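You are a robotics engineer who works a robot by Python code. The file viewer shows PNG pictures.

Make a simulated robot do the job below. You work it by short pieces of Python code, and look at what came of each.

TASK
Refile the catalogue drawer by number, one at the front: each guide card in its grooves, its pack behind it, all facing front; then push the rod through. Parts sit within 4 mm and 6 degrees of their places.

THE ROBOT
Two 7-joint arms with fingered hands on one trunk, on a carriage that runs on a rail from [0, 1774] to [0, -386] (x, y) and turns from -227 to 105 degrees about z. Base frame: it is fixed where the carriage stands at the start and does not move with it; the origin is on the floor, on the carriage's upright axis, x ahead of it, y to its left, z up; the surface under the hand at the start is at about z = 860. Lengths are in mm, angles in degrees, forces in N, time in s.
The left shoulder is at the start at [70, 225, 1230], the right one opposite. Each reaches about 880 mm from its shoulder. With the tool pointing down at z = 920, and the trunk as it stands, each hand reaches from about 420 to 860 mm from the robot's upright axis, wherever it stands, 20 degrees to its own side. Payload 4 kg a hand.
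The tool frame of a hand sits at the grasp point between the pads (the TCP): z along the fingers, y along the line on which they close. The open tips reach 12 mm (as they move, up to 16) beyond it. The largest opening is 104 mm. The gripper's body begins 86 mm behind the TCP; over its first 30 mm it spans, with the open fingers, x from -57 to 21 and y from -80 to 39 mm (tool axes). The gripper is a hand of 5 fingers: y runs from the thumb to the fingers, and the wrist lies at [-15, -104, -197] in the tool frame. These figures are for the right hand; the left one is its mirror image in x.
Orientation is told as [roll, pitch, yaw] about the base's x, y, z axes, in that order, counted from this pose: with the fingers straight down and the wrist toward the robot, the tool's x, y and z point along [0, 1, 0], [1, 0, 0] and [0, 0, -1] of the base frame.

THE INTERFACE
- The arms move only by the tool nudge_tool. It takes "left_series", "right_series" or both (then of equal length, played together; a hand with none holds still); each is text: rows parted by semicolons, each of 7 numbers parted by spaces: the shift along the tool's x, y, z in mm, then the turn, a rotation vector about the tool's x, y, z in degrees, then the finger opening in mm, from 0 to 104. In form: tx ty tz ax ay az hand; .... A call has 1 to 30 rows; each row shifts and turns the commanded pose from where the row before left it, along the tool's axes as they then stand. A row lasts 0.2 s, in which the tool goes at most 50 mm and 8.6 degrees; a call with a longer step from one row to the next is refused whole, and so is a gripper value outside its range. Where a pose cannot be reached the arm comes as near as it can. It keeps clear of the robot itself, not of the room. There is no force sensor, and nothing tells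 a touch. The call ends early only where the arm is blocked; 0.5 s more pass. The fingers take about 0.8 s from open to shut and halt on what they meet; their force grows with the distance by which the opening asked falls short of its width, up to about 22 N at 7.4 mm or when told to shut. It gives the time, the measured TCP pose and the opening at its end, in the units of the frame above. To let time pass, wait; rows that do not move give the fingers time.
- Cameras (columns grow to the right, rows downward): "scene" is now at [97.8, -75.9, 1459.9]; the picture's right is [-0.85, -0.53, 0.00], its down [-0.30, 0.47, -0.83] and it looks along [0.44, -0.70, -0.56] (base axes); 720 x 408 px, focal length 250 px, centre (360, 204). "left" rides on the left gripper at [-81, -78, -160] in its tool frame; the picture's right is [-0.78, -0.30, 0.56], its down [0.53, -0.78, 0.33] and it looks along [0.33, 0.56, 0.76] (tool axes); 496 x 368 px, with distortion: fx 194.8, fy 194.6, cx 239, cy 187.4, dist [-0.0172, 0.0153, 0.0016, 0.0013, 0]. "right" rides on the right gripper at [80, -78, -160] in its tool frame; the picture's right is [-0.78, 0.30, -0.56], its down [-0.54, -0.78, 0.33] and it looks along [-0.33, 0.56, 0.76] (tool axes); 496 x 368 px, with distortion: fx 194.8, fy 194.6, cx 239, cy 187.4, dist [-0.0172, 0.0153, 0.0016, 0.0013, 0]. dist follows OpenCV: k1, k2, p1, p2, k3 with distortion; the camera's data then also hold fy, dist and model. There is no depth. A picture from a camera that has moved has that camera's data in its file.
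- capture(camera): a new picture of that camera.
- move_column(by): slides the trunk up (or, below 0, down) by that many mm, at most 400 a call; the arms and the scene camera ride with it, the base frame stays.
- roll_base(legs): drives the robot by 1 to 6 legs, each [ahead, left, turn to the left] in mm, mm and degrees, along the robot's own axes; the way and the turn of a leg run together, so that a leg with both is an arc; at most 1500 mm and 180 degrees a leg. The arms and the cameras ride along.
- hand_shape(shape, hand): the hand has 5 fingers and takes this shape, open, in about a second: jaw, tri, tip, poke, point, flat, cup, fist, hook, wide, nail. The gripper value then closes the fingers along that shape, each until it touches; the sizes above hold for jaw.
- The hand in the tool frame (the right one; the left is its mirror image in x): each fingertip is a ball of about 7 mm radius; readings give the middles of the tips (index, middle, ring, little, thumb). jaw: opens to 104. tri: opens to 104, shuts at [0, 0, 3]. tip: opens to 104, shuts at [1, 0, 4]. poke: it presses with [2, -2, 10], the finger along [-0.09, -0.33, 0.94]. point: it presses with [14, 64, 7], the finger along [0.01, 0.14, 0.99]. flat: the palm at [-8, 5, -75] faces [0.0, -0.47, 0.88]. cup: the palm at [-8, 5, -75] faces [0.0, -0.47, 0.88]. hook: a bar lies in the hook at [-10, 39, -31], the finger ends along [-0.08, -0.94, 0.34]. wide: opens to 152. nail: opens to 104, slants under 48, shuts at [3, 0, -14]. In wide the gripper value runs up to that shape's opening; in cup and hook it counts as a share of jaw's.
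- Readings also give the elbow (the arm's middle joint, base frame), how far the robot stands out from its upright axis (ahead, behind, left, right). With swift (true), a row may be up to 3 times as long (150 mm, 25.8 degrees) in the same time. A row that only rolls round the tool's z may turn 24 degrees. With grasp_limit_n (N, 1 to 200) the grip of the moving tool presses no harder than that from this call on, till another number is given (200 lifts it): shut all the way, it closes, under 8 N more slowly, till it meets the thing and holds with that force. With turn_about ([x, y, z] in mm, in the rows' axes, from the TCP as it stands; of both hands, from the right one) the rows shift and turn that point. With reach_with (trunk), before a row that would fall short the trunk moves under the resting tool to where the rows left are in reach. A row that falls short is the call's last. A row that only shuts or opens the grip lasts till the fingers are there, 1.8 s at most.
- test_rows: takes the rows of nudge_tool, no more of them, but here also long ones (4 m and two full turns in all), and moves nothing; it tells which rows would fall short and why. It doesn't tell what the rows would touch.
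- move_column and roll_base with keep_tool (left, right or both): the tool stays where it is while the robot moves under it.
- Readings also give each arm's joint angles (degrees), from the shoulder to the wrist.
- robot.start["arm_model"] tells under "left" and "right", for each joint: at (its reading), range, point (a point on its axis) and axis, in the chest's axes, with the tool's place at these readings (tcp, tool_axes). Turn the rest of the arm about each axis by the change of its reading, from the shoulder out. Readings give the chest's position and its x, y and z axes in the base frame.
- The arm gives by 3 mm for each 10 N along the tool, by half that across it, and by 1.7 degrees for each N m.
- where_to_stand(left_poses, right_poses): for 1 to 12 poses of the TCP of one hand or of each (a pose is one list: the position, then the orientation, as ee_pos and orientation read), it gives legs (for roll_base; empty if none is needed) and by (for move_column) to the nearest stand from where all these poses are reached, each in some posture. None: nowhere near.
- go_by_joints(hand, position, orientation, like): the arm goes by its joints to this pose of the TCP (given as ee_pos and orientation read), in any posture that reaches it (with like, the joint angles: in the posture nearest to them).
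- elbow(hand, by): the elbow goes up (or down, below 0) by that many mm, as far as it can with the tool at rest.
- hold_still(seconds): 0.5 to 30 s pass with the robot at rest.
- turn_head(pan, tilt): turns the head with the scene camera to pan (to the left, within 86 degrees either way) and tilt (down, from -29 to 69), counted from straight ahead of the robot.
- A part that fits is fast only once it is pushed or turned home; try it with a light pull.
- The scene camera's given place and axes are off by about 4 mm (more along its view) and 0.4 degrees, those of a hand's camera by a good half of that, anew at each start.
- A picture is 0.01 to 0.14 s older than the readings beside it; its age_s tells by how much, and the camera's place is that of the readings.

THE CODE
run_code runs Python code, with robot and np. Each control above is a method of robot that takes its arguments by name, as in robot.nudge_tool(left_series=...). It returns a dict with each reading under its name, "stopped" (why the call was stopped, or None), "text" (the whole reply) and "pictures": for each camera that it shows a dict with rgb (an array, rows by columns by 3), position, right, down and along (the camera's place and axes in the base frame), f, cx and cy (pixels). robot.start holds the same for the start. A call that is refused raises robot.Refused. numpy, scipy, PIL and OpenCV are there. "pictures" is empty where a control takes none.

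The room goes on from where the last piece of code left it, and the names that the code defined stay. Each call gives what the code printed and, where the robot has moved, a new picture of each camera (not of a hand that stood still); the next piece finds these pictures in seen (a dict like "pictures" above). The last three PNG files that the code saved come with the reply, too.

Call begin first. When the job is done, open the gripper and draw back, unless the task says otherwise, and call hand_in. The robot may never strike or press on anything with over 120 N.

Request:
begin()

```text
The code runs in /workdir/runs/start0.
time_s: 0.0
left_ee_pos: [622.1, -51.8, 1202.0]
left_orientation: [0.0, -0.1, 0.0]
left_opening: 103.6
left_shape: jaw
left_fingertips: [[-5.7, 57.8, 3.4], [11.1, 59.0, 4.5], [27.4, 59.7, -0.2], [42.8, 56.5, -18.8], [0.5, -58.7, 1.8]]
left_joint angles: [77.5, -9.5, -36.1, 75.7, 17.9, -113.2, 41.1]
left_elbow: [402.9, 157.0, 1172.9]
right_ee_pos: [400.7, -453.4, 1125.5]
right_orientation: [0.0, 0.0, 0.0]
right_opening: 103.5
right_shape: jaw
right_fingertips: [[5.7, 58.6, 3.4], [-10.3, 59.8, 4.3], [-27.9, 58.8, -0.2], [-43.0, 56.6, -18.8], [-0.2, -59.2, 1.6]]
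right_joint angles: [-2.6, 64.8, 41.3, 124.2, 73.4, -99.7, 16.2]
right_elbow: [78.9, -539.3, 1096.2]
trunk travel left (down, up): [-725.0, 215.0]
robot x, y, heading: [3.9, 1.8, 0.1]
stands out: [699.0, 228.0, 1994.0, 609.0]
chest position: [-0.8, -0.7, 1230.2]
chest axes: [[1.0, 0.0, 0.0], [0.0, 1.0, 0.0], [0.0, 0.0, 1.0]]
head pan, tilt: [-57.8, 33.8]
at 0 s; pictures: scene, right, left
```

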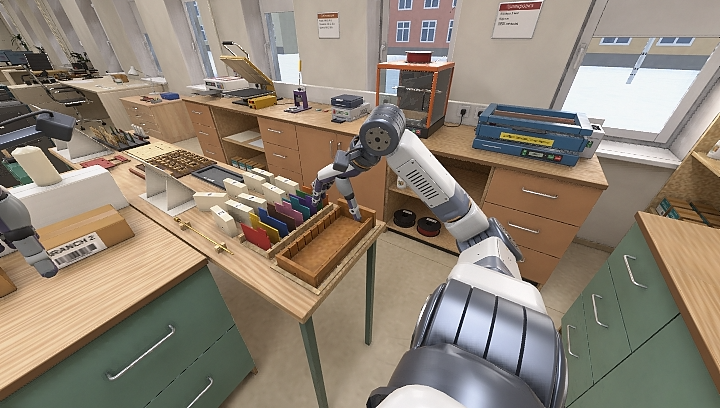

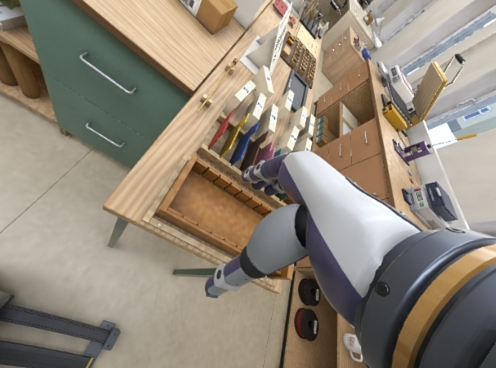

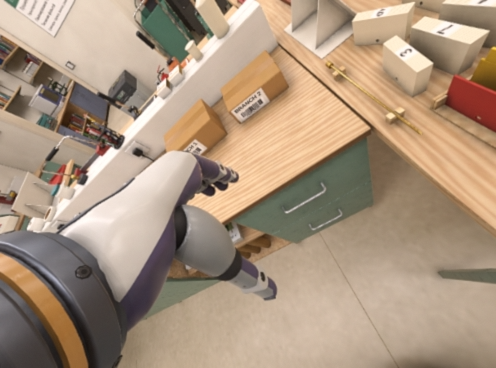

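```python
import json
s=robot.start
for k,v in s.items():
    if k not in('pictures',): print(k, ':', v)
for k,p in s['pictures'].items():
    print(k,{a:(b if a!='rgb' else b.shape) for a,b in p.items()})
from PIL import Image
im=Image.fromarray(s['pictures']['scene']['rgb']).crop((120,130,420,330)).resize((1500,1000),Image.LANCZOS); im.save('a.png')
```

```text
stopped : None
text : time_s: 0.0
left_ee_pos: [622.1, -51.8, 1202.0]
left_orientation: [0.0, -0.1, 0.0]
left_opening: 103.6
left_shape: jaw
left_fingertips: [[-5.7, 57.8, 3.4], [11.1, 59.0, 4.5], [27.4, 59.7, -0.2], [42.8, 56.5, -18.8], [0.5, -58.7, 1.8]]
left_joint angles: [77.5, -9.5, -36.1, 75.7, 17.9, -113.2, 41.1]
left_elbow: [402.9, 157.0, 1172.9]
right_ee_pos: [400.7, -453.4, 1125.5]
right_orientation: [0.0, 0.0, 0.0]
right_opening: 103.5
right_shape: jaw
right_fingertips: [[5.7, 58.6, 3.4], [-10.3, 59.8, 4.3], [-27.9, 58.8, -0.2], [-43.0, 56.6, -18.8], [-0.2, -59.2, 1.6]]
right_joint angles: [-2.6, 64.8, 41.3, 124.2, 73.4, -99.7, 16.2]
right_elbow: [78.9, -539.3, 1096.2]
trunk travel left (down, up): [-725.0, 215.0]
robot x, y, heading: [3.9, 1.8, 0.1]
stands out: [699.0, 228.0, 1994.0, 609.0]
chest position: [-0.8, -0.7, 1230.2]
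chest axes: [[1.0, 0.0, 0.0], [0.0, 1.0, 0.0], [0.0, 0.0, 1.0]]
head pan, tilt: [-57.8, 33.8]
time_s : 0.0
left_ee_pos : [622.1, -51.8, 1202.0]
left_orientation : [0.0, -0.1, 0.0]
left_opening : 103.6
left_shape : jaw
left_fingertips : [[-5.7, 57.8, 3.4], [11.1, 59.0, 4.5], [27.4, 59.7, -0.2], [42.8, 56.5, -18.8], [0.5, -58.7, 1.8]]
left_joint angles : [77.5, -9.5, -36.1, 75.7, 17.9, -113.2, 41.1]
left_elbow : [402.9, 157.0, 1172.9]
right_ee_pos : [400.7, -453.4, 1125.5]
right_orientation : [0.0, 0.0, 0.0]
right_opening : 103.5
right_shape : jaw
right_fingertips : [[5.7, 58.6, 3.4], [-10.3, 59.8, 4.3], [-27.9, 58.8, -0.2], [-43.0, 56.6, -18.8], [-0.2, -59.2, 1.6]]
right_joint angles : [-2.6, 64.8, 41.3, 124.2, 73.4, -99.7, 16.2]
right_elbow : [78.9, -539.3, 1096.2]
trunk travel left (down, up) : [-725.0, 215.0]
robot x, y, heading : [3.9, 1.8, 0.1]
stands out : [699.0, 228.0, 1994.0, 609.0]
chest position : [-0.8, -0.7, 1230.2]
chest axes : [[1.0, 0.0, 0.0], [0.0, 1.0, 0.0], [0.0, 0.0, 1.0]]
head pan, tilt : [-57.8, 33.8]
arm_model : {'left': {'at': [77.52, -9.46, -36.14, 75.65, 17.88, -113.22, 41.12], 'range': [[-66.0, 170.0], [-23.0, 147.0], [-147.0, 147.0], [2.0, 144.0], [-164.0, 164.0], [-115.0, 115.0], [-172.0, 172.0]], 'point': [[70.0, 155.0, 0.0], [70.0, 225.0, 0.0], [168.2, 208.2, -21.7], [399.0, 157.5, -56.3], [449.6, 95.3, 10.5], [518.4, -36.2, 169.6], [551.5, -36.2, 125.7]], 'axis': [[0.0, -1.0, 0.0], [0.2161, 0.0, 0.9764], [-0.9631, 0.1644, 0.2131], [-0.2571, -0.7966, -0.5472], [-0.316, 0.6043, -0.7314], [-0.5251, -0.7535, -0.3957], [-0.6015, -0.0003, 0.7988]], 'slides': [False, False, False, False, False, False, False], 'tcp': [622.8, -51.2, -27.7], 'tool_axes': [[-0.0004, 1.0, 0.0001], [1.0, 0.0004, -0.0004], [-0.0004, 0.0001, -1.0]]}, 'right': {'at': [-2.61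, 64.78, 41.3, 124.18, 73.43, -99.72, 16.25], 'range': [[-66.0, 170.0], [-23.0, 147.0], [-147.0, 147.0], [2.0, 144.0], [-164.0, 164.0], [-115.0, 115.0], [-172.0, 172.0]], 'point': [[70.0, -155.0, 0.0], [70.0, -225.0, 0.0], [68.0, -317.3, -43.4], [78.9, -538.2, -133.5], [154.3, -528.1, -62.1], [296.7, -468.2, 91.2], [329.8, -468.1, 47.3]], 'axis': [[0.0, -1.0, 0.0], [-0.999, 0.0, 0.0455], [-0.0194, -0.9047, -0.4256], [-0.6284, -0.3201, 0.709], [0.6542, 0.2756, 0.7043], [0.2241, -0.9601, 0.1675], [0.6015, 0.001, -0.7988]], 'slides': [False, False, False, False, False, False, False], 'tcp': [401.1, -453.0, -106.1], 'tool_axes': [[-0.0005, 1.0, 0.0008], [1.0, 0.0005, -0.0003], [-0.0003, 0.0008, -1.0]]}}
scene {'position': array([  97.8,  -75.9, 1459.9]), 'right': array([-0.8466, -0.5322,  0.    ]), 'down': array([-0.2964,  0.4715, -0.8306]), 'along': array([ 0.4421, -0.7032, -0.5569]), 'f': 250.0, 'cx': 360.0, 'cy': 204.0, 'age_s': 0.029, 'rgb': (408, 720, 3)}
right {'position': array([ 323.7, -372.3, 1283.6]), 'right': array([ 0.2976, -0.7763,  0.5557]), 'down': array([-0.7769, -0.5353, -0.3317]), 'along': array([ 0.555 , -0.333 , -0.7623]), 'f': 194.8, 'cx': 239.0, 'cy': 187.4, 'fy': 194.6, 'dist': array([-0.0172,  0.0153,  0.0016,  0.0013,  0.    ]), 'model': 'radial', 'age_s': 0.035, 'rgb': (368, 496, 3)}
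left {'position': array([ 545.6, -132.2, 1361.3]), 'right': array([-0.2965, -0.7759, -0.5569]), 'down': array([-0.7771,  0.535 , -0.3317]), 'along': array([ 0.5552,  0.3345, -0.7614]), 'f': 194.8, 'cx': 239.0, 'cy': 187.4, 'fy': 194.6, 'dist': array([-0.0172,  0.0153,  0.0016,  0.0013,  0.    ]), 'model': 'radial', 'age_s': 0.018, 'rgb': (368, 496, 3)}
at 0 s; pictures: a.png
```

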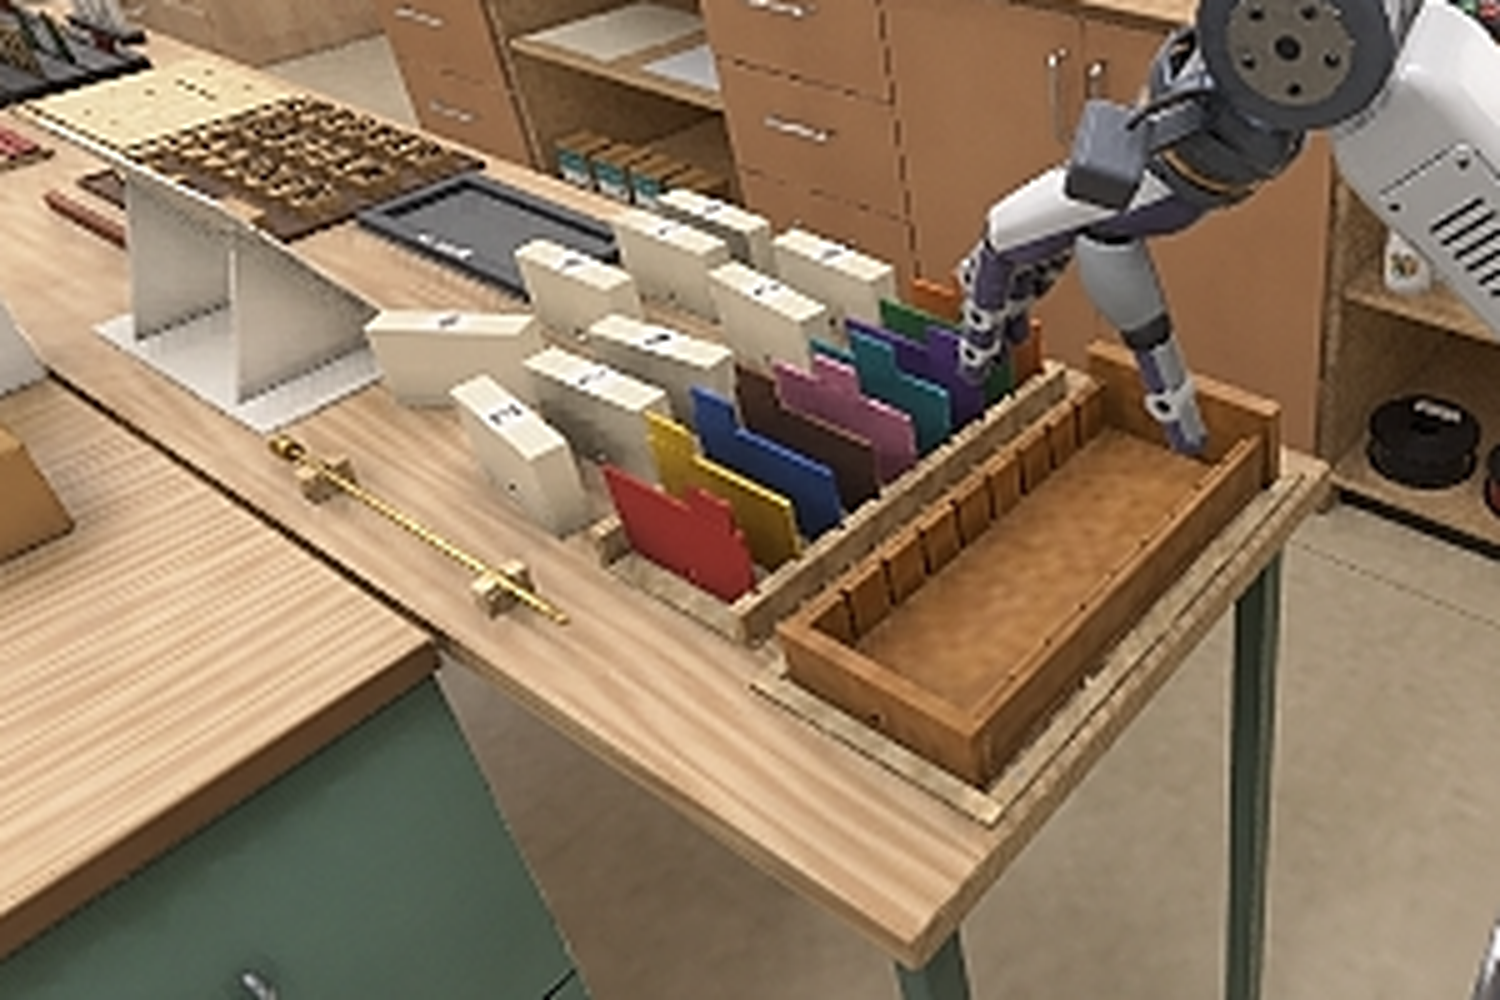

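```python
import cv2, numpy as np
from PIL import Image, ImageDraw
from scipy.spatial.transform import Rotation as Rot
np.set_printoptions(precision=1,suppress=True,linewidth=160)
def camR(p): return np.array([p['right'],p['down'],p['along']],float)
def proj(p,P):
    P=np.atleast_2d(np.array(P,float)); c=(P-p['position'])@camR(p).T
    x=c[:,0]/c[:,2]; y=c[:,1]/c[:,2]
    if 'dist' in p:
        k1,k2,p1,p2,k3=p['dist']; r2=x*x+y*y; rad=1+k1*r2+k2*r2*r2+k3*r2**3
        x,y=x*rad+2*p1*x*y+p2*(r2+2*x*x), y*rad+p1*(r2+2*y*y)+2*p2*x*y
    uv=np.stack([p['f']*x+p['cx'],p.get('fy',p['f'])*y+p['cy']],1)
    uv[c[:,2]<=0]=-1e4
    return uv
def ray(p,u,v):
    K=np.array([[p['f'],0,p['cx']],[0,p.get('fy',p['f']),p['cy']],[0,0,1.]])
    d=np.array(p.get('dist',np.zeros(5)),float)
    xy=cv2.undistortPoints(np.array([[[u,v]]],float),K,d)[0,0]
    r=np.array([xy[0],xy[1],1.])@camR(p); return r/np.linalg.norm(r)
def onz(p,u,v,z):
    r=ray(p,u,v); return p['position']+r*(z-p['position'][2])/r[2]
def tri(obs):
    A=np.zeros((3,3));b=np.zeros(3)
    for p,u,v in obs:
        r=ray(p,u,v);M=np.eye(3)-np.outer(r,r);A+=M;b+=M@p['position']
    X=np.linalg.solve(A,b)
    return X,[float(np.round(np.linalg.norm(proj(p,X)[0]-[u,v]),2)) for p,u,v in obs]
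def ortho(p,x0,x1,y0,y1,z,s=2,grid=50,name=None):
    # picture: right = +x, up = +y
    xs=np.arange(x0,x1,1/s); ys=np.arange(y1,y0,-1/s)
    X,Y=np.meshgrid(xs,ys); uv=proj(p,np.stack([X.ravel(),Y.ravel(),np.full(X.size,z)],1)).astype(np.float32)
    im=cv2.remap(p['rgb'],uv[:,0].reshape(X.shape),uv[:,1].reshape(X.shape),cv2.INTER_CUBIC)
    im=Image.fromarray(im); d=ImageDraw.Draw(im)
    if grid:
        for x in np.arange(np.ceil(x0/grid)*grid,x1,grid):
            d.text(((x-x0)*s+2,2),str(int(x)),fill=(255,0,0))
            for y in np.arange(np.ceil(y0/grid)*grid,y1,grid):
                a,b=(x-x0)*s,(y1-y)*s; d.line([a-3,b,a+3,b],fill=(0,255,255)); d.line([a,b-3,a,b+3],fill=(0,255,255))
        for y in np.arange(np.ceil(y0/grid)*grid,y1,grid): d.text((2,(y1-y)*s),str(int(y)),fill=(255,0,0))
    if name: im.save(name)
    return im
p=s['pictures']['scene']
ortho(p,100,900,-1000,-250,860,s=1.5,name='a.png')
```

```text
at 0 s; pictures: a.png
```

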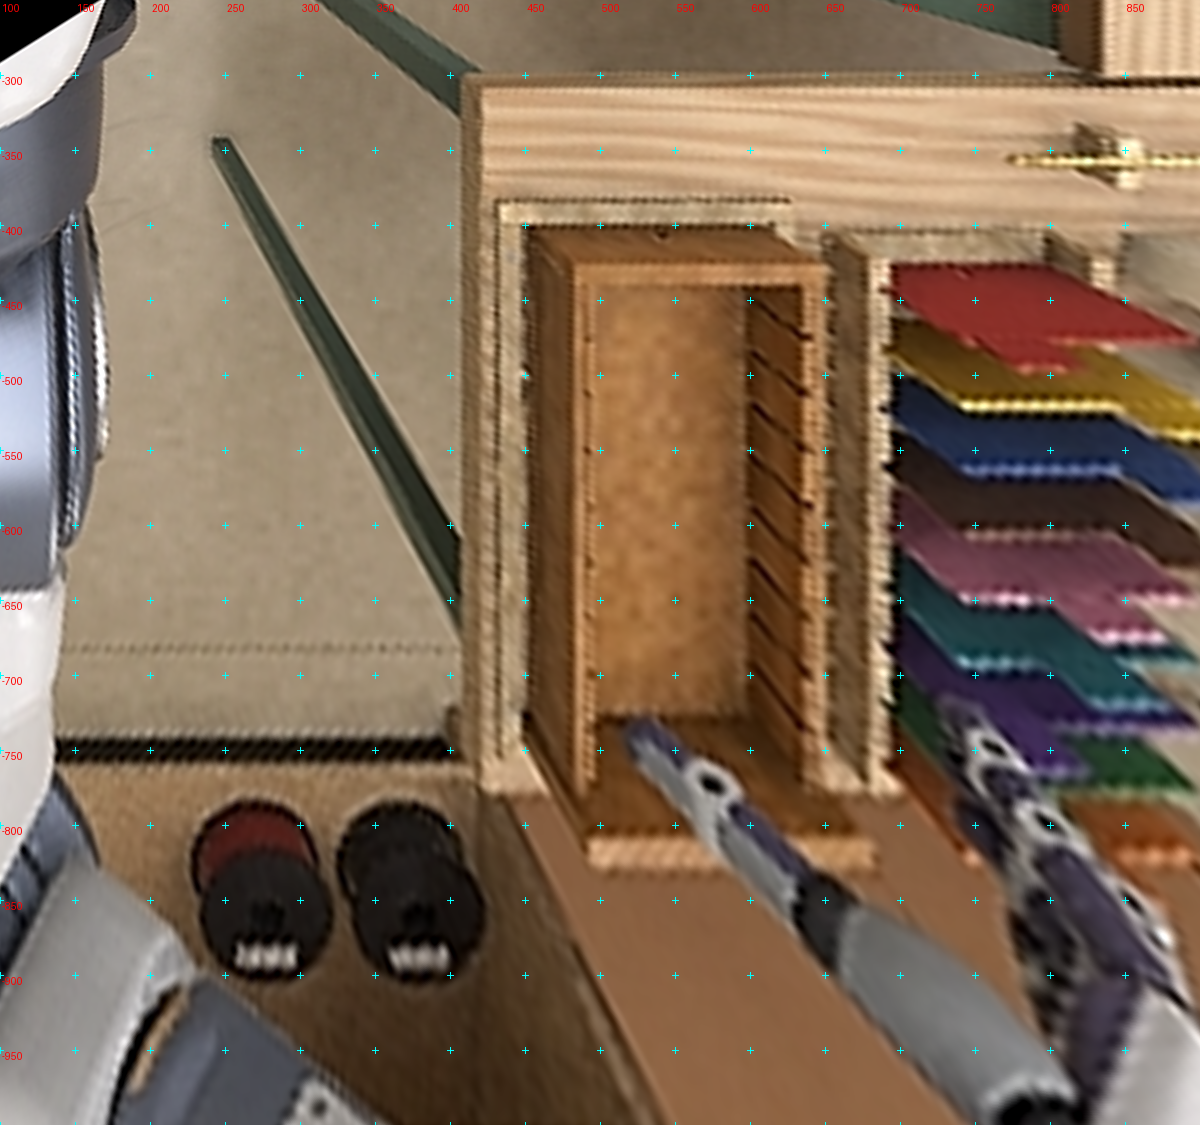

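```python
ortho(p,380,1400,-900,-200,860,s=1.2,name='a.png')
Image.fromarray(s['pictures']['left']['rgb']).crop((280,0,496,180)).resize((1296,1080),Image.LANCZOS).save('b.png')
Image.fromarray(s['pictures']['right']['rgb']).crop((100,0,360,300)).resize((1040,1200),Image.LANCZOS).save('c.png')
```

```text
at 0 s; pictures: a.png, b.png, c.png
```

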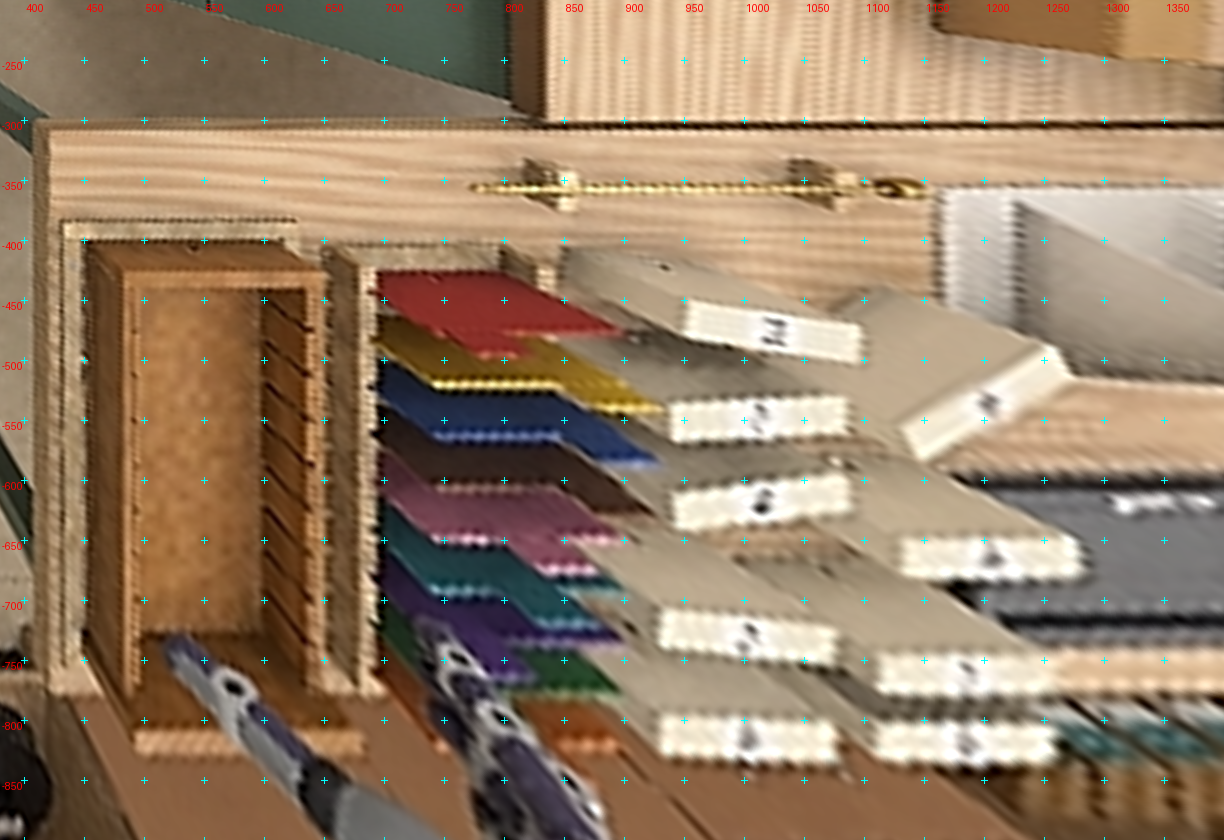

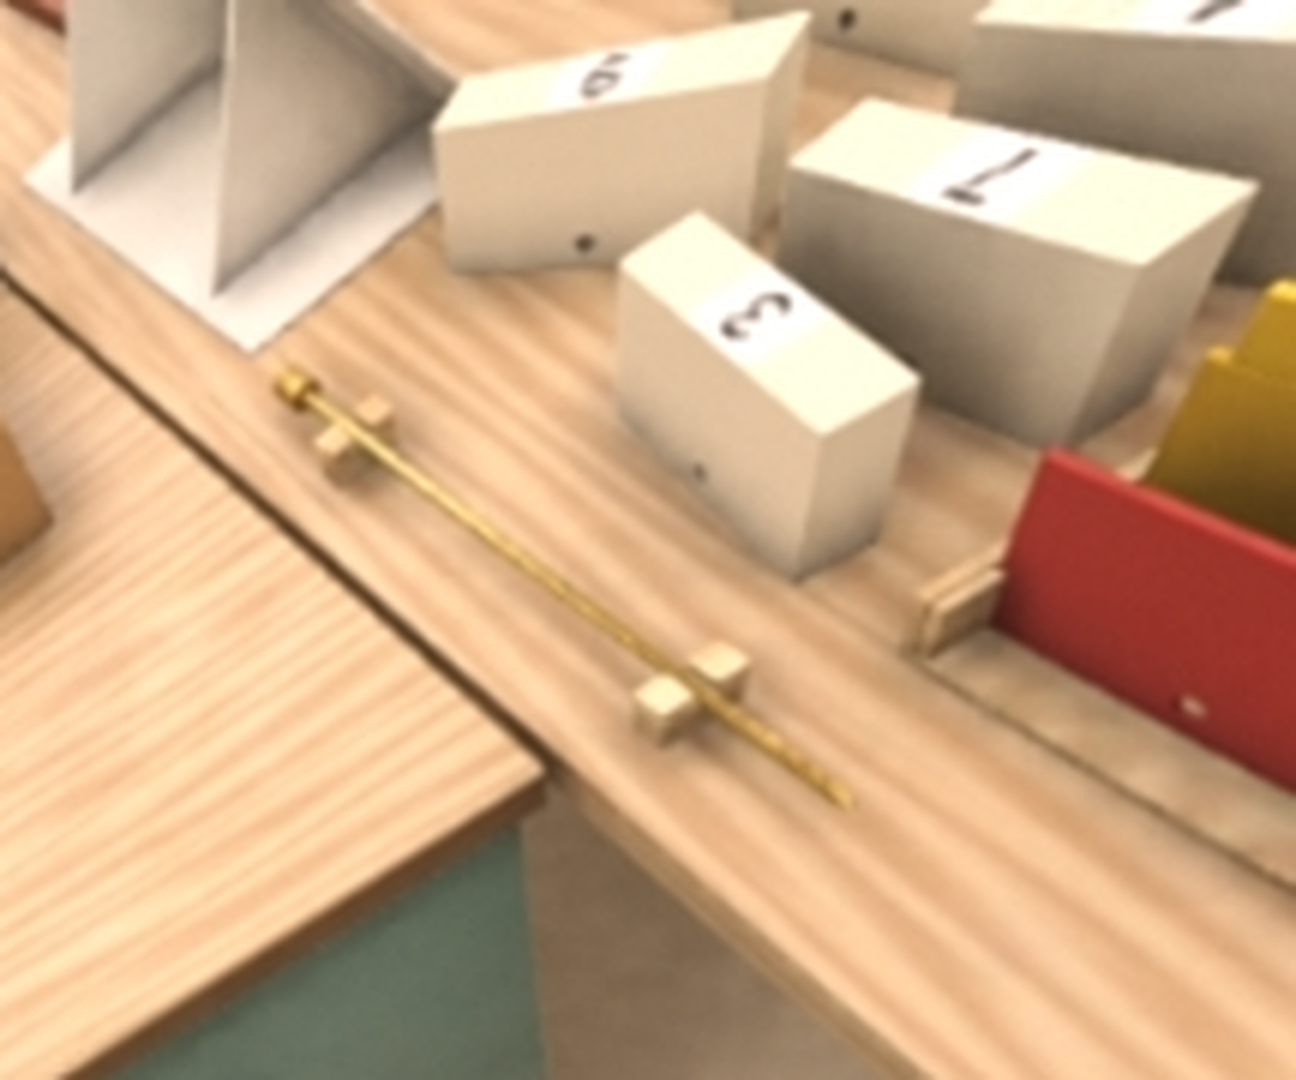

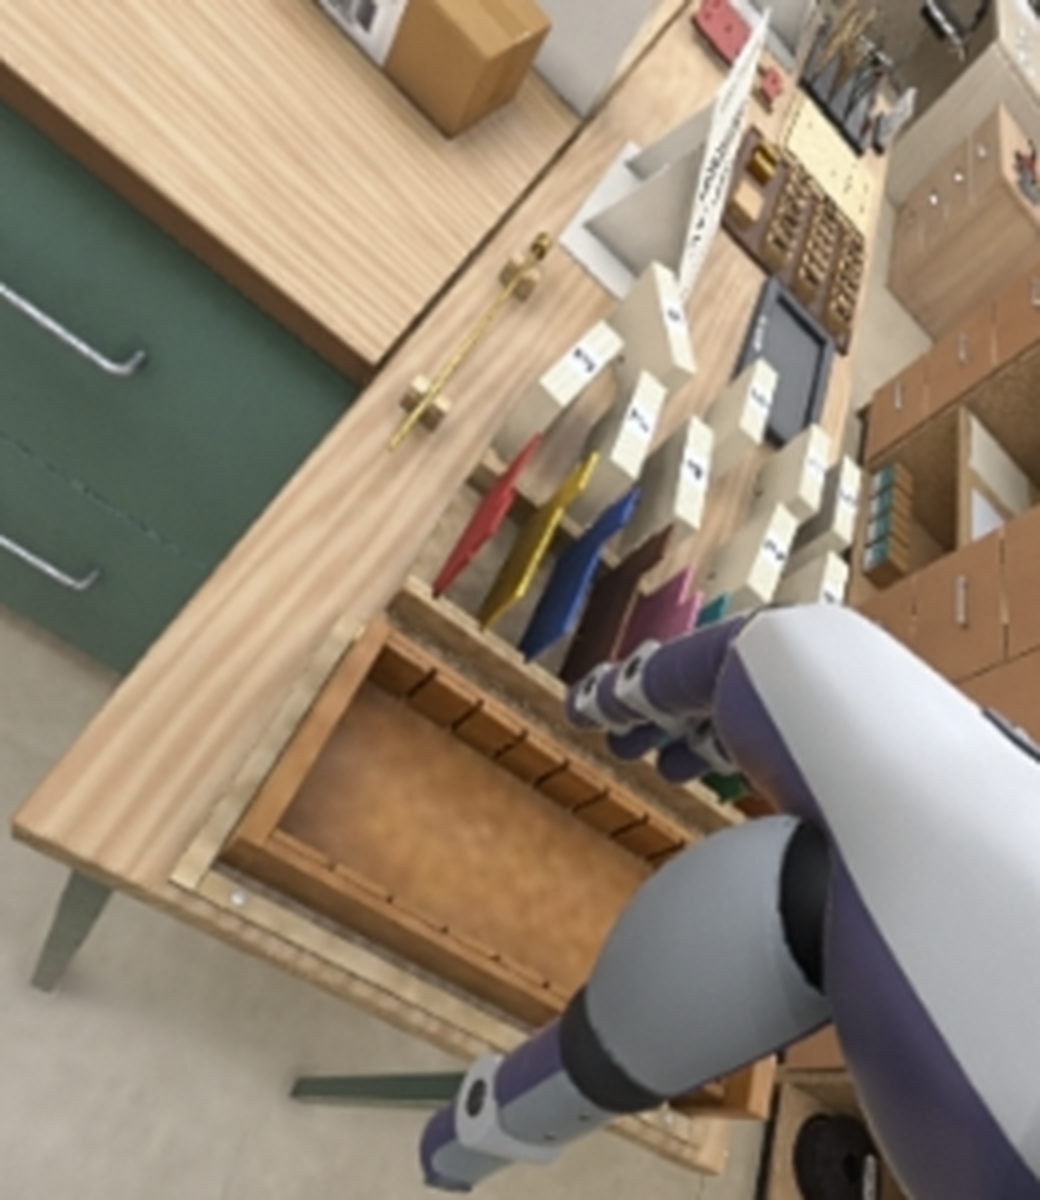

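```python
P0=s['pictures']; sc,ri,le=P0['scene'],P0['right'],P0['left']
def S(u,v): return (sc,u/5+120-.4,v/5+130-.4)
def Rr(u,v): return (ri,u/4+100-.375,v/4-.375)
def L(u,v): return (le,u/6+280-.42,v/6-.42)
print('table corner',tri([S(915,940),Rr(15,822)]))
print('rod tip',tri([S(567,620),Rr(392,447),L(852,802)]))
print('rod knob',tri([S(283,447),Rr(541,243),L(293,385)]))
print('pack3 c',tri([S(503,415),Rr(583,362),L(757,315)]))
print('pack7 c',tri([S(592,381),Rr(640,420),L(990,178)]))
print('pack9 c',tri([S(450,321),Rr(675,320),L(605,75)]))
print('red corner',tri([S(605,463),Rr(540,436),L(1050,452)]))
print('pack far',tri([S(712,210),Rr(848,500)]))
print('drawer back corner',tri([S(975,735),Rr(238,838)]))
print('drawer back corner2',tri([S(780,628),Rr(385,618)]))
```

```text
table corner (array([ 423.4, -313.4,  854.4]), [0.17, 0.22])
rod tip (array([ 744.5, -348.1,  886. ]), [0.82, 0.61, 0.83])
rod knob (array([1087.1, -346.2,  884.8]), [0.82, 0.54, 0.8])
pack3 c (array([ 901.6, -425.2,  937.2]), [1.2, 0.97, 1.39])
pack7 c (array([ 890.4, -486.7,  937.1]), [0.52, 0.24, 0.92])
pack9 c (array([1059.6, -479.9,  934.7]), [0.93, 0.78, 0.71])
red corner (array([ 786.9, -423.9,  942.1]), [0.62, 0.58, 0.34])
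pack far (array([1056.4, -731.5,  928.2]), [0.3, 0.4])
drawer back corner (array([ 448.9, -399. ,  910.7]), [0.1, 0.13])
drawer back corner2 (array([ 610.8, -404.1,  901.1]), [0.03, 0.02])
at 0 s; pictures: none, as the robot has not moved
```

```python
import time
ims=[]
for pan,tilt in [(-86,45),(0,45),(80,40)]:
    r=robot.turn_head(pan=pan,tilt=tilt)
    print(r['pictures'].keys())
    pp=r['pictures'].get('scene') or robot.capture(camera='scene')['pictures']['scene']
    ims.append(pp)
Image.fromarray(np.vstack([q['rgb'] for q in ims])).save('a.png')
r=robot.turn_head(pan=-45,tilt=38)
print(r['text'])
```

```text
dict_keys([])
dict_keys([])
dict_keys([])
time_s: 7.7
left_ee_pos: [622.0, -51.8, 1202.0]
left_orientation: [0.0, -0.1, 0.0]
left_opening: 103.6
left_shape: jaw
left_fingertips: [[-5.7, 57.8, 3.4], [11.1, 59.0, 4.5], [27.4, 59.7, -0.2], [42.8, 56.5, -18.8], [0.5, -58.7, 1.8]]
left_joint angles: [77.5, -9.5, -36.1, 75.7, 17.9, -113.2, 41.1]
left_elbow: [402.9, 157.0, 1172.9]
right_ee_pos: [400.7, -453.4, 1125.5]
right_orientation: [0.0, 0.0, 0.0]
right_opening: 103.5
right_shape: jaw
right_fingertips: [[5.7, 58.6, 3.4], [-10.3, 59.8, 4.3], [-27.9, 58.8, -0.2], [-43.0, 56.6, -18.8], [-0.2, -59.2, 1.6]]
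right_joint angles: [-2.6, 64.8, 41.3, 124.2, 73.4, -99.7, 16.3]
right_elbow: [78.9, -539.3, 1096.2]
trunk travel left (down, up): [-725.0, 215.0]
robot x, y, heading: [3.9, 1.8, 0.1]
stands out: [699.0, 228.0, 1994.0, 609.0]
chest position: [-0.8, -0.7, 1230.2]
chest axes: [[1.0, 0.0, 0.0], [0.0, 1.0, 0.0], [0.0, 0.0, 1.0]]
head pan, tilt: [-45.1, 38.0]
at 8 s; pictures: scene, a.png
```

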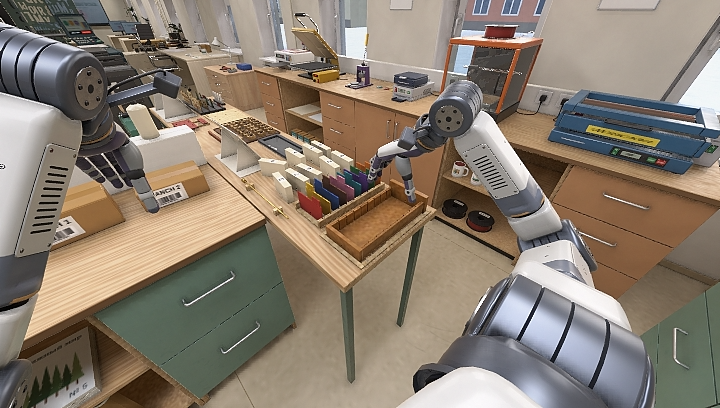

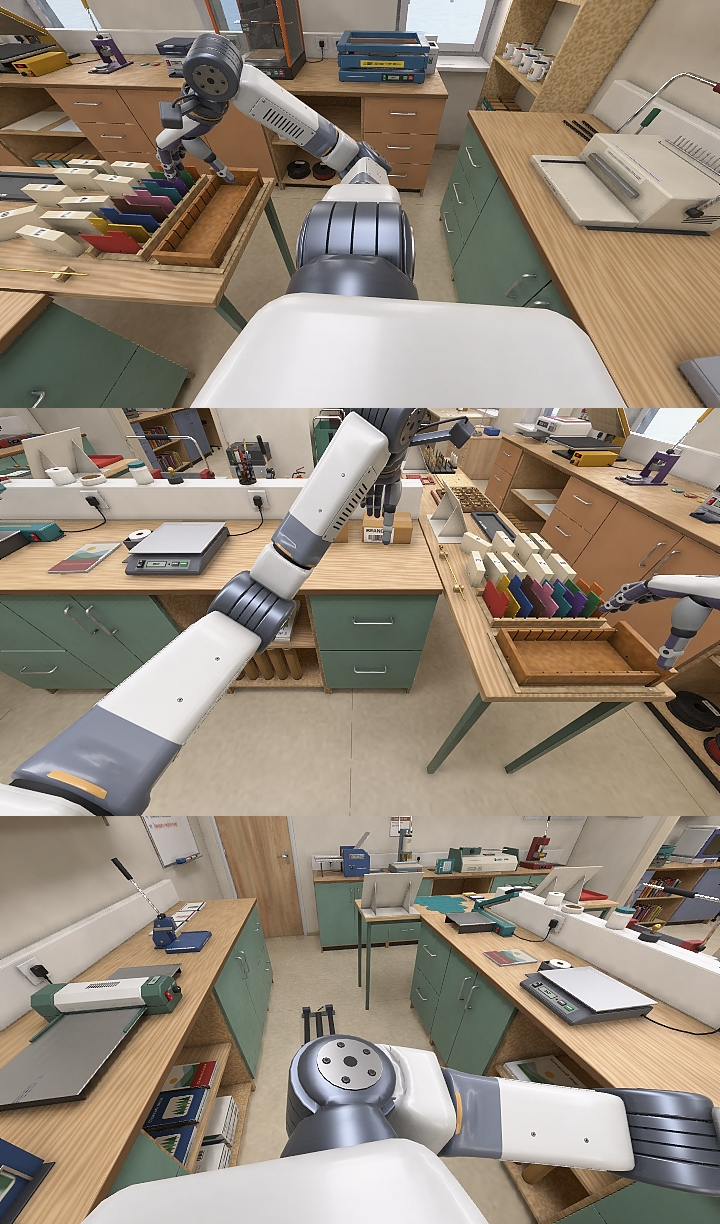

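```python
lib=r'''
import numpy as np, cv2, pickle
from scipy.spatial.transform import Rotation as Rot, Slerp
from scipy.optimize import least_squares
R0=np.array([[0,1,0],[1,0,0],[0,0,-1.]]).T
def o2R(o): return Rot.from_euler('xyz',o,degrees=True).as_matrix()@R0
def R2o(R): return Rot.from_matrix(R@R0.T).as_euler('xyz',degrees=True)
def rv(v): return Rot.from_rotvec(np.radians(np.array(v,float))).as_matrix()
def Rz(a): return rv([0,0,a])
def Ry(a): return rv([0,a,0])
def Rx(a): return rv([a,0,0])
def orthon(M):
    U,_,V=np.linalg.svd(M); return U@V
AM=robot.start['arm_model']
def _rod(a,t):
    K=np.array([[0,-a[2],a[1]],[a[2],0,-a[0]],[-a[1],a[0],0]]); return np.eye(3)+np.sin(t)*K+(1-np.cos(t))*K@K
_M={h:dict(at=np.array(AM[h]['at']),pt=np.array(AM[h]['point']),ax=np.array([np.array(a)/np.linalg.norm(a) for a in AM[h]['axis']]),
    tcp=np.array(AM[h]['tcp']),R=orthon(np.array(AM[h]['tool_axes']).T),rng=np.array(AM[h]['range'])) for h in('left','right')}
def fk(h,q,full=False):
    m=_M[h]; R=np.eye(3); t=np.zeros(3); pts=[]
    for i in range(7):
        pts.append(R@m['pt'][i]+t)
        Ri=_rod(m['ax'][i],np.radians(q[i]-m['at'][i])); ti=m['pt'][i]-Ri@m['pt'][i]
        t=R@ti+t; R=R@Ri
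    if full: return R@m['tcp']+t,R@m['R'],np.array(pts)
    return R@m['tcp']+t,R@m['R']
def ik(h,P,R,chest,head,q0=None,margin=3,n=1,seed=0,w=0.02):
    C=Rz(head); Pc=C.T@(np.array(P,float)-chest); Rc=C.T@R; m=_M[h]
    lo=m['rng'][:,0]+margin; hi=m['rng'][:,1]-margin; rs=np.random.RandomState(seed); out=[]
    for k in range(n):
        qi=np.clip(np.array(q0,float),lo+.1,hi-.1) if (q0 is not None and k==0) else lo+(hi-lo)*rs.uniform(.15,.85,7)
        def f(q):
            p,Rr=fk(h,q); return np.r_[p-Pc,Rot.from_matrix(Rr@Rc.T).as_rotvec()*300,w*(q-qi)]
        r=least_squares(f,qi,bounds=(lo,hi),max_nfev=60); e=np.linalg.norm(r.fun[:6])
        out.append((e,r.x))
    out.sort(key=lambda a:a[0]); return out
ST={}
def upd(r):
    for k,v in r.items():
        if k not in('pictures','text'): ST[k]=v
    return r
def pose(h): return np.array(ST[h+'_ee_pos'],float),o2R(ST[h+'_orientation'])
def show(h):
    print(h,'pos',ST[h+'_ee_pos'],'ori',ST[h+'_orientation'],'open',ST[h+'_opening'],'q',ST[h+'_joint angles'],'elb',ST[h+'_elbow'],'chest',ST['chest position'],'t',ST['time_s'],'stop',ST.get('stopped'))
def cap(c):
    r=robot.capture(camera=c); upd(r); return r['pictures'][c]
'''
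open('lib.py','w').write(lib); exec(lib)
upd(r)
for h in('left','right'):
    p_,R_=fk(h,ST[h+'_joint angles']); print(p_+ST['chest position'],R2o(R_))
    print(fk(h,[0,0,0,0,0,0,0],True))
print([k for k in r])
r=robot.test_rows(right_series='0 0 -50 0 0 0 104'); print(r['text'])
```

```text
[ 621.7  -52.4 1202.7] [-0.1  0.  -0.1]
(array([  34.7,  209.9, -880.4]), array([[-0. ,  0.8, -0.6],
       [ 1. ,  0. , -0. ],
       [-0. , -0.6, -0.8]]), array([[  70. ,  155. ,    0. ],
       [  70. ,  225. ,    0. ],
       [  70. ,  225. , -102. ],
       [  90. ,  225. , -340. ],
       [  70. ,  225. , -442.4],
       [  70. ,  225. , -660. ],
       [  70. ,  225. , -714.9]]))
[ 400.4 -453.7 1124.3] [ 0. -0. -0.]
(array([  34.7, -210.2, -880.5]), array([[-0. ,  0.8, -0.6],
       [ 1. , -0. , -0. ],
       [-0. , -0.6, -0.8]]), array([[  70. , -155. ,    0. ],
       [  70. , -225. ,    0. ],
       [  70. , -225. , -102. ],
       [  89.9, -225. , -340. ],
       [  69.9, -225. , -442.4],
       [  69.9, -225.1, -660. ],
       [  70. , -225.1, -715. ]]))
['stopped', 'text', 'time_s', 'left_ee_pos', 'left_orientation', 'left_opening', 'left_shape', 'left_fingertips', 'left_joint angles', 'left_elbow', 'right_ee_pos', 'right_orientation', 'right_opening', 'right_shape', 'right_fingertips', 'right_joint angles', 'right_elbow', 'trunk travel left (down, up)', 'robot x, y, heading', 'stands out', 'chest position', 'chest axes', 'head pan, tilt', 'pictures']
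every row is in reach
right fingertips at the last pose, as now bent (base frame): [[459.0, -447.0, 1171.0], [460.0, -464.0, 1170.0], [460.0, -481.0, 1174.0], [458.0, -496.0, 1193.0], [342.0, -453.0, 1172.0]]
at 8 s; pictures: scene
```

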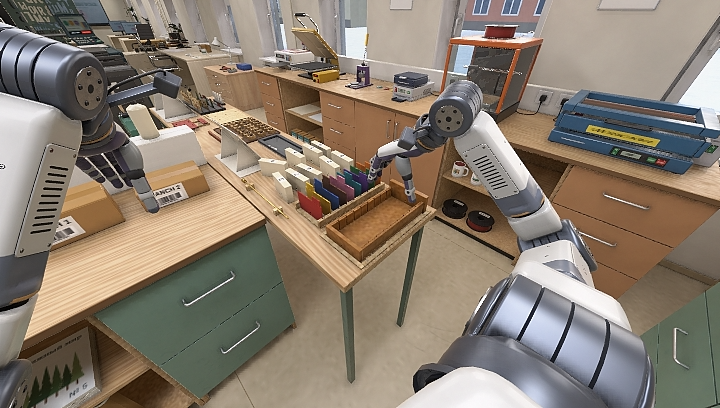

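```python
r=upd(robot.roll_base(legs=[[0,-386,0]])); print(r['text'])
r=upd(robot.turn_head(pan=-15,tilt=40))
```

```text
time_s: 10.3
left_ee_pos: [621.6, -428.7, 1203.4]
left_orientation: [-0.1, 0.0, 0.5]
left_opening: 103.6
left_shape: jaw
left_fingertips: [[-5.7, 57.8, 3.4], [11.1, 59.0, 4.5], [27.4, 59.7, -0.2], [42.8, 56.5, -18.8], [0.5, -58.7, 1.8]]
left_joint angles: [77.5, -9.4, -36.1, 75.6, 17.9, -113.2, 41.1]
left_elbow: [397.2, -222.8, 1174.5]
right_ee_pos: [404.1, -831.5, 1124.8]
right_orientation: [0.0, 0.1, 0.5]
right_opening: 103.5
right_shape: jaw
right_fingertips: [[5.7, 58.6, 3.4], [-10.3, 59.8, 4.3], [-27.9, 58.8, -0.2], [-43.0, 56.6, -18.8], [-0.2, -59.2, 1.6]]
right_joint angles: [-2.6, 64.8, 41.3, 124.2, 73.4, -99.7, 16.3]
right_elbow: [82.2, -921.8, 1096.5]
trunk travel left (down, up): [-725.0, 215.0]
robot x, y, heading: [-6.1, -383.5, 0.6]
stands out: [699.0, 228.0, 2379.0, 608.0]
chest position: [-1.3, -381.8, 1230.4]
chest axes: [[1.0, 0.0084, 0.0004], [-0.0084, 1.0, -0.0018], [-0.0004, 0.0018, 1.0]]
head pan, tilt: [-45.1, 38.0]
at 12 s; pictures: scene, right, left
```

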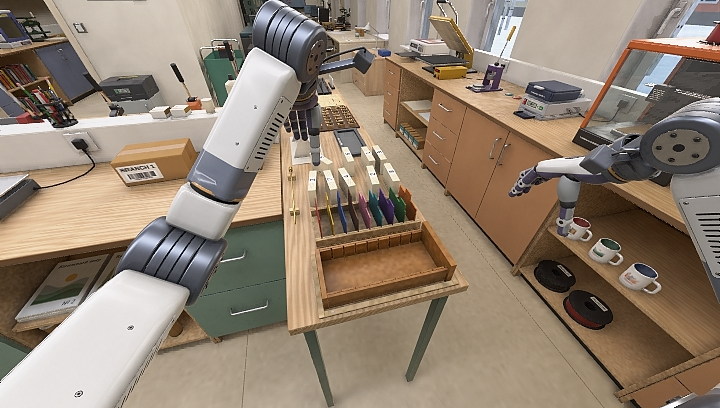

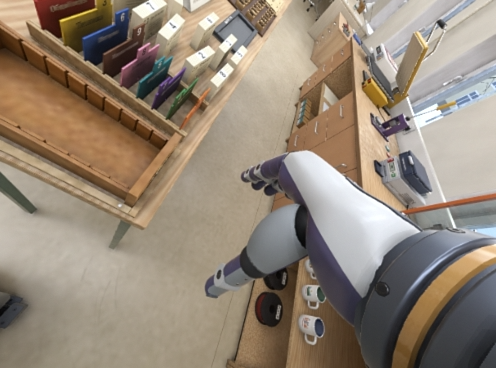

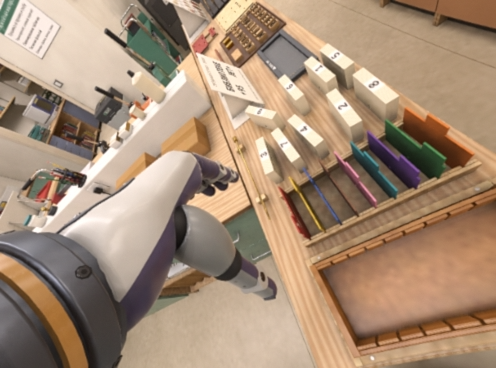

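```python
lib2=r'''
from PIL import Image, ImageDraw
def zoom(p,box,k,name=None,grid=20,pts=None,lines=None):
    u0,v0,u1,v1=box
    im=Image.fromarray(p['rgb']).crop(box).resize((int((u1-u0)*k),int((v1-v0)*k)),Image.BICUBIC); d=ImageDraw.Draw(im)
    T=lambda u,v:((u-u0+.5)*k-.5,(v-v0+.5)*k-.5)
    if grid:
        for u in range(int(np.ceil(u0/grid)*grid),u1,grid):
            a,_=T(u,0); d.line([a,0,a,8],fill=(255,0,0)); d.text((a+2,8),str(u),fill=(255,0,0))
        for v in range(int(np.ceil(v0/grid)*grid),v1,grid):
            _,b=T(0,v); d.line([0,b,8,b],fill=(255,0,0)); d.text((10,b-5),str(v),fill=(255,0,0))
    if pts is not None:
        for u,v in proj(p,pts):
            a,b=T(u,v); d.ellipse([a-2,b-2,a+2,b+2],outline=(0,255,0))
    if lines is not None:
        for A,B in lines:
            uv=proj(p,np.linspace(A,B,8))
            if (uv>-5e3).all(): d.line([T(*q) for q in uv],fill=(0,255,0),width=1)
    if name: im.save(name)
    return im
'''
exec(lib2)
V1=dict(seen)
zoom(V1['right'],(0,0,260,180),5,'a.png')
zoom(V1['left'],(220,20,496,260),5,'b.png')
```

```text
at 12 s; pictures: a.png, b.png
```

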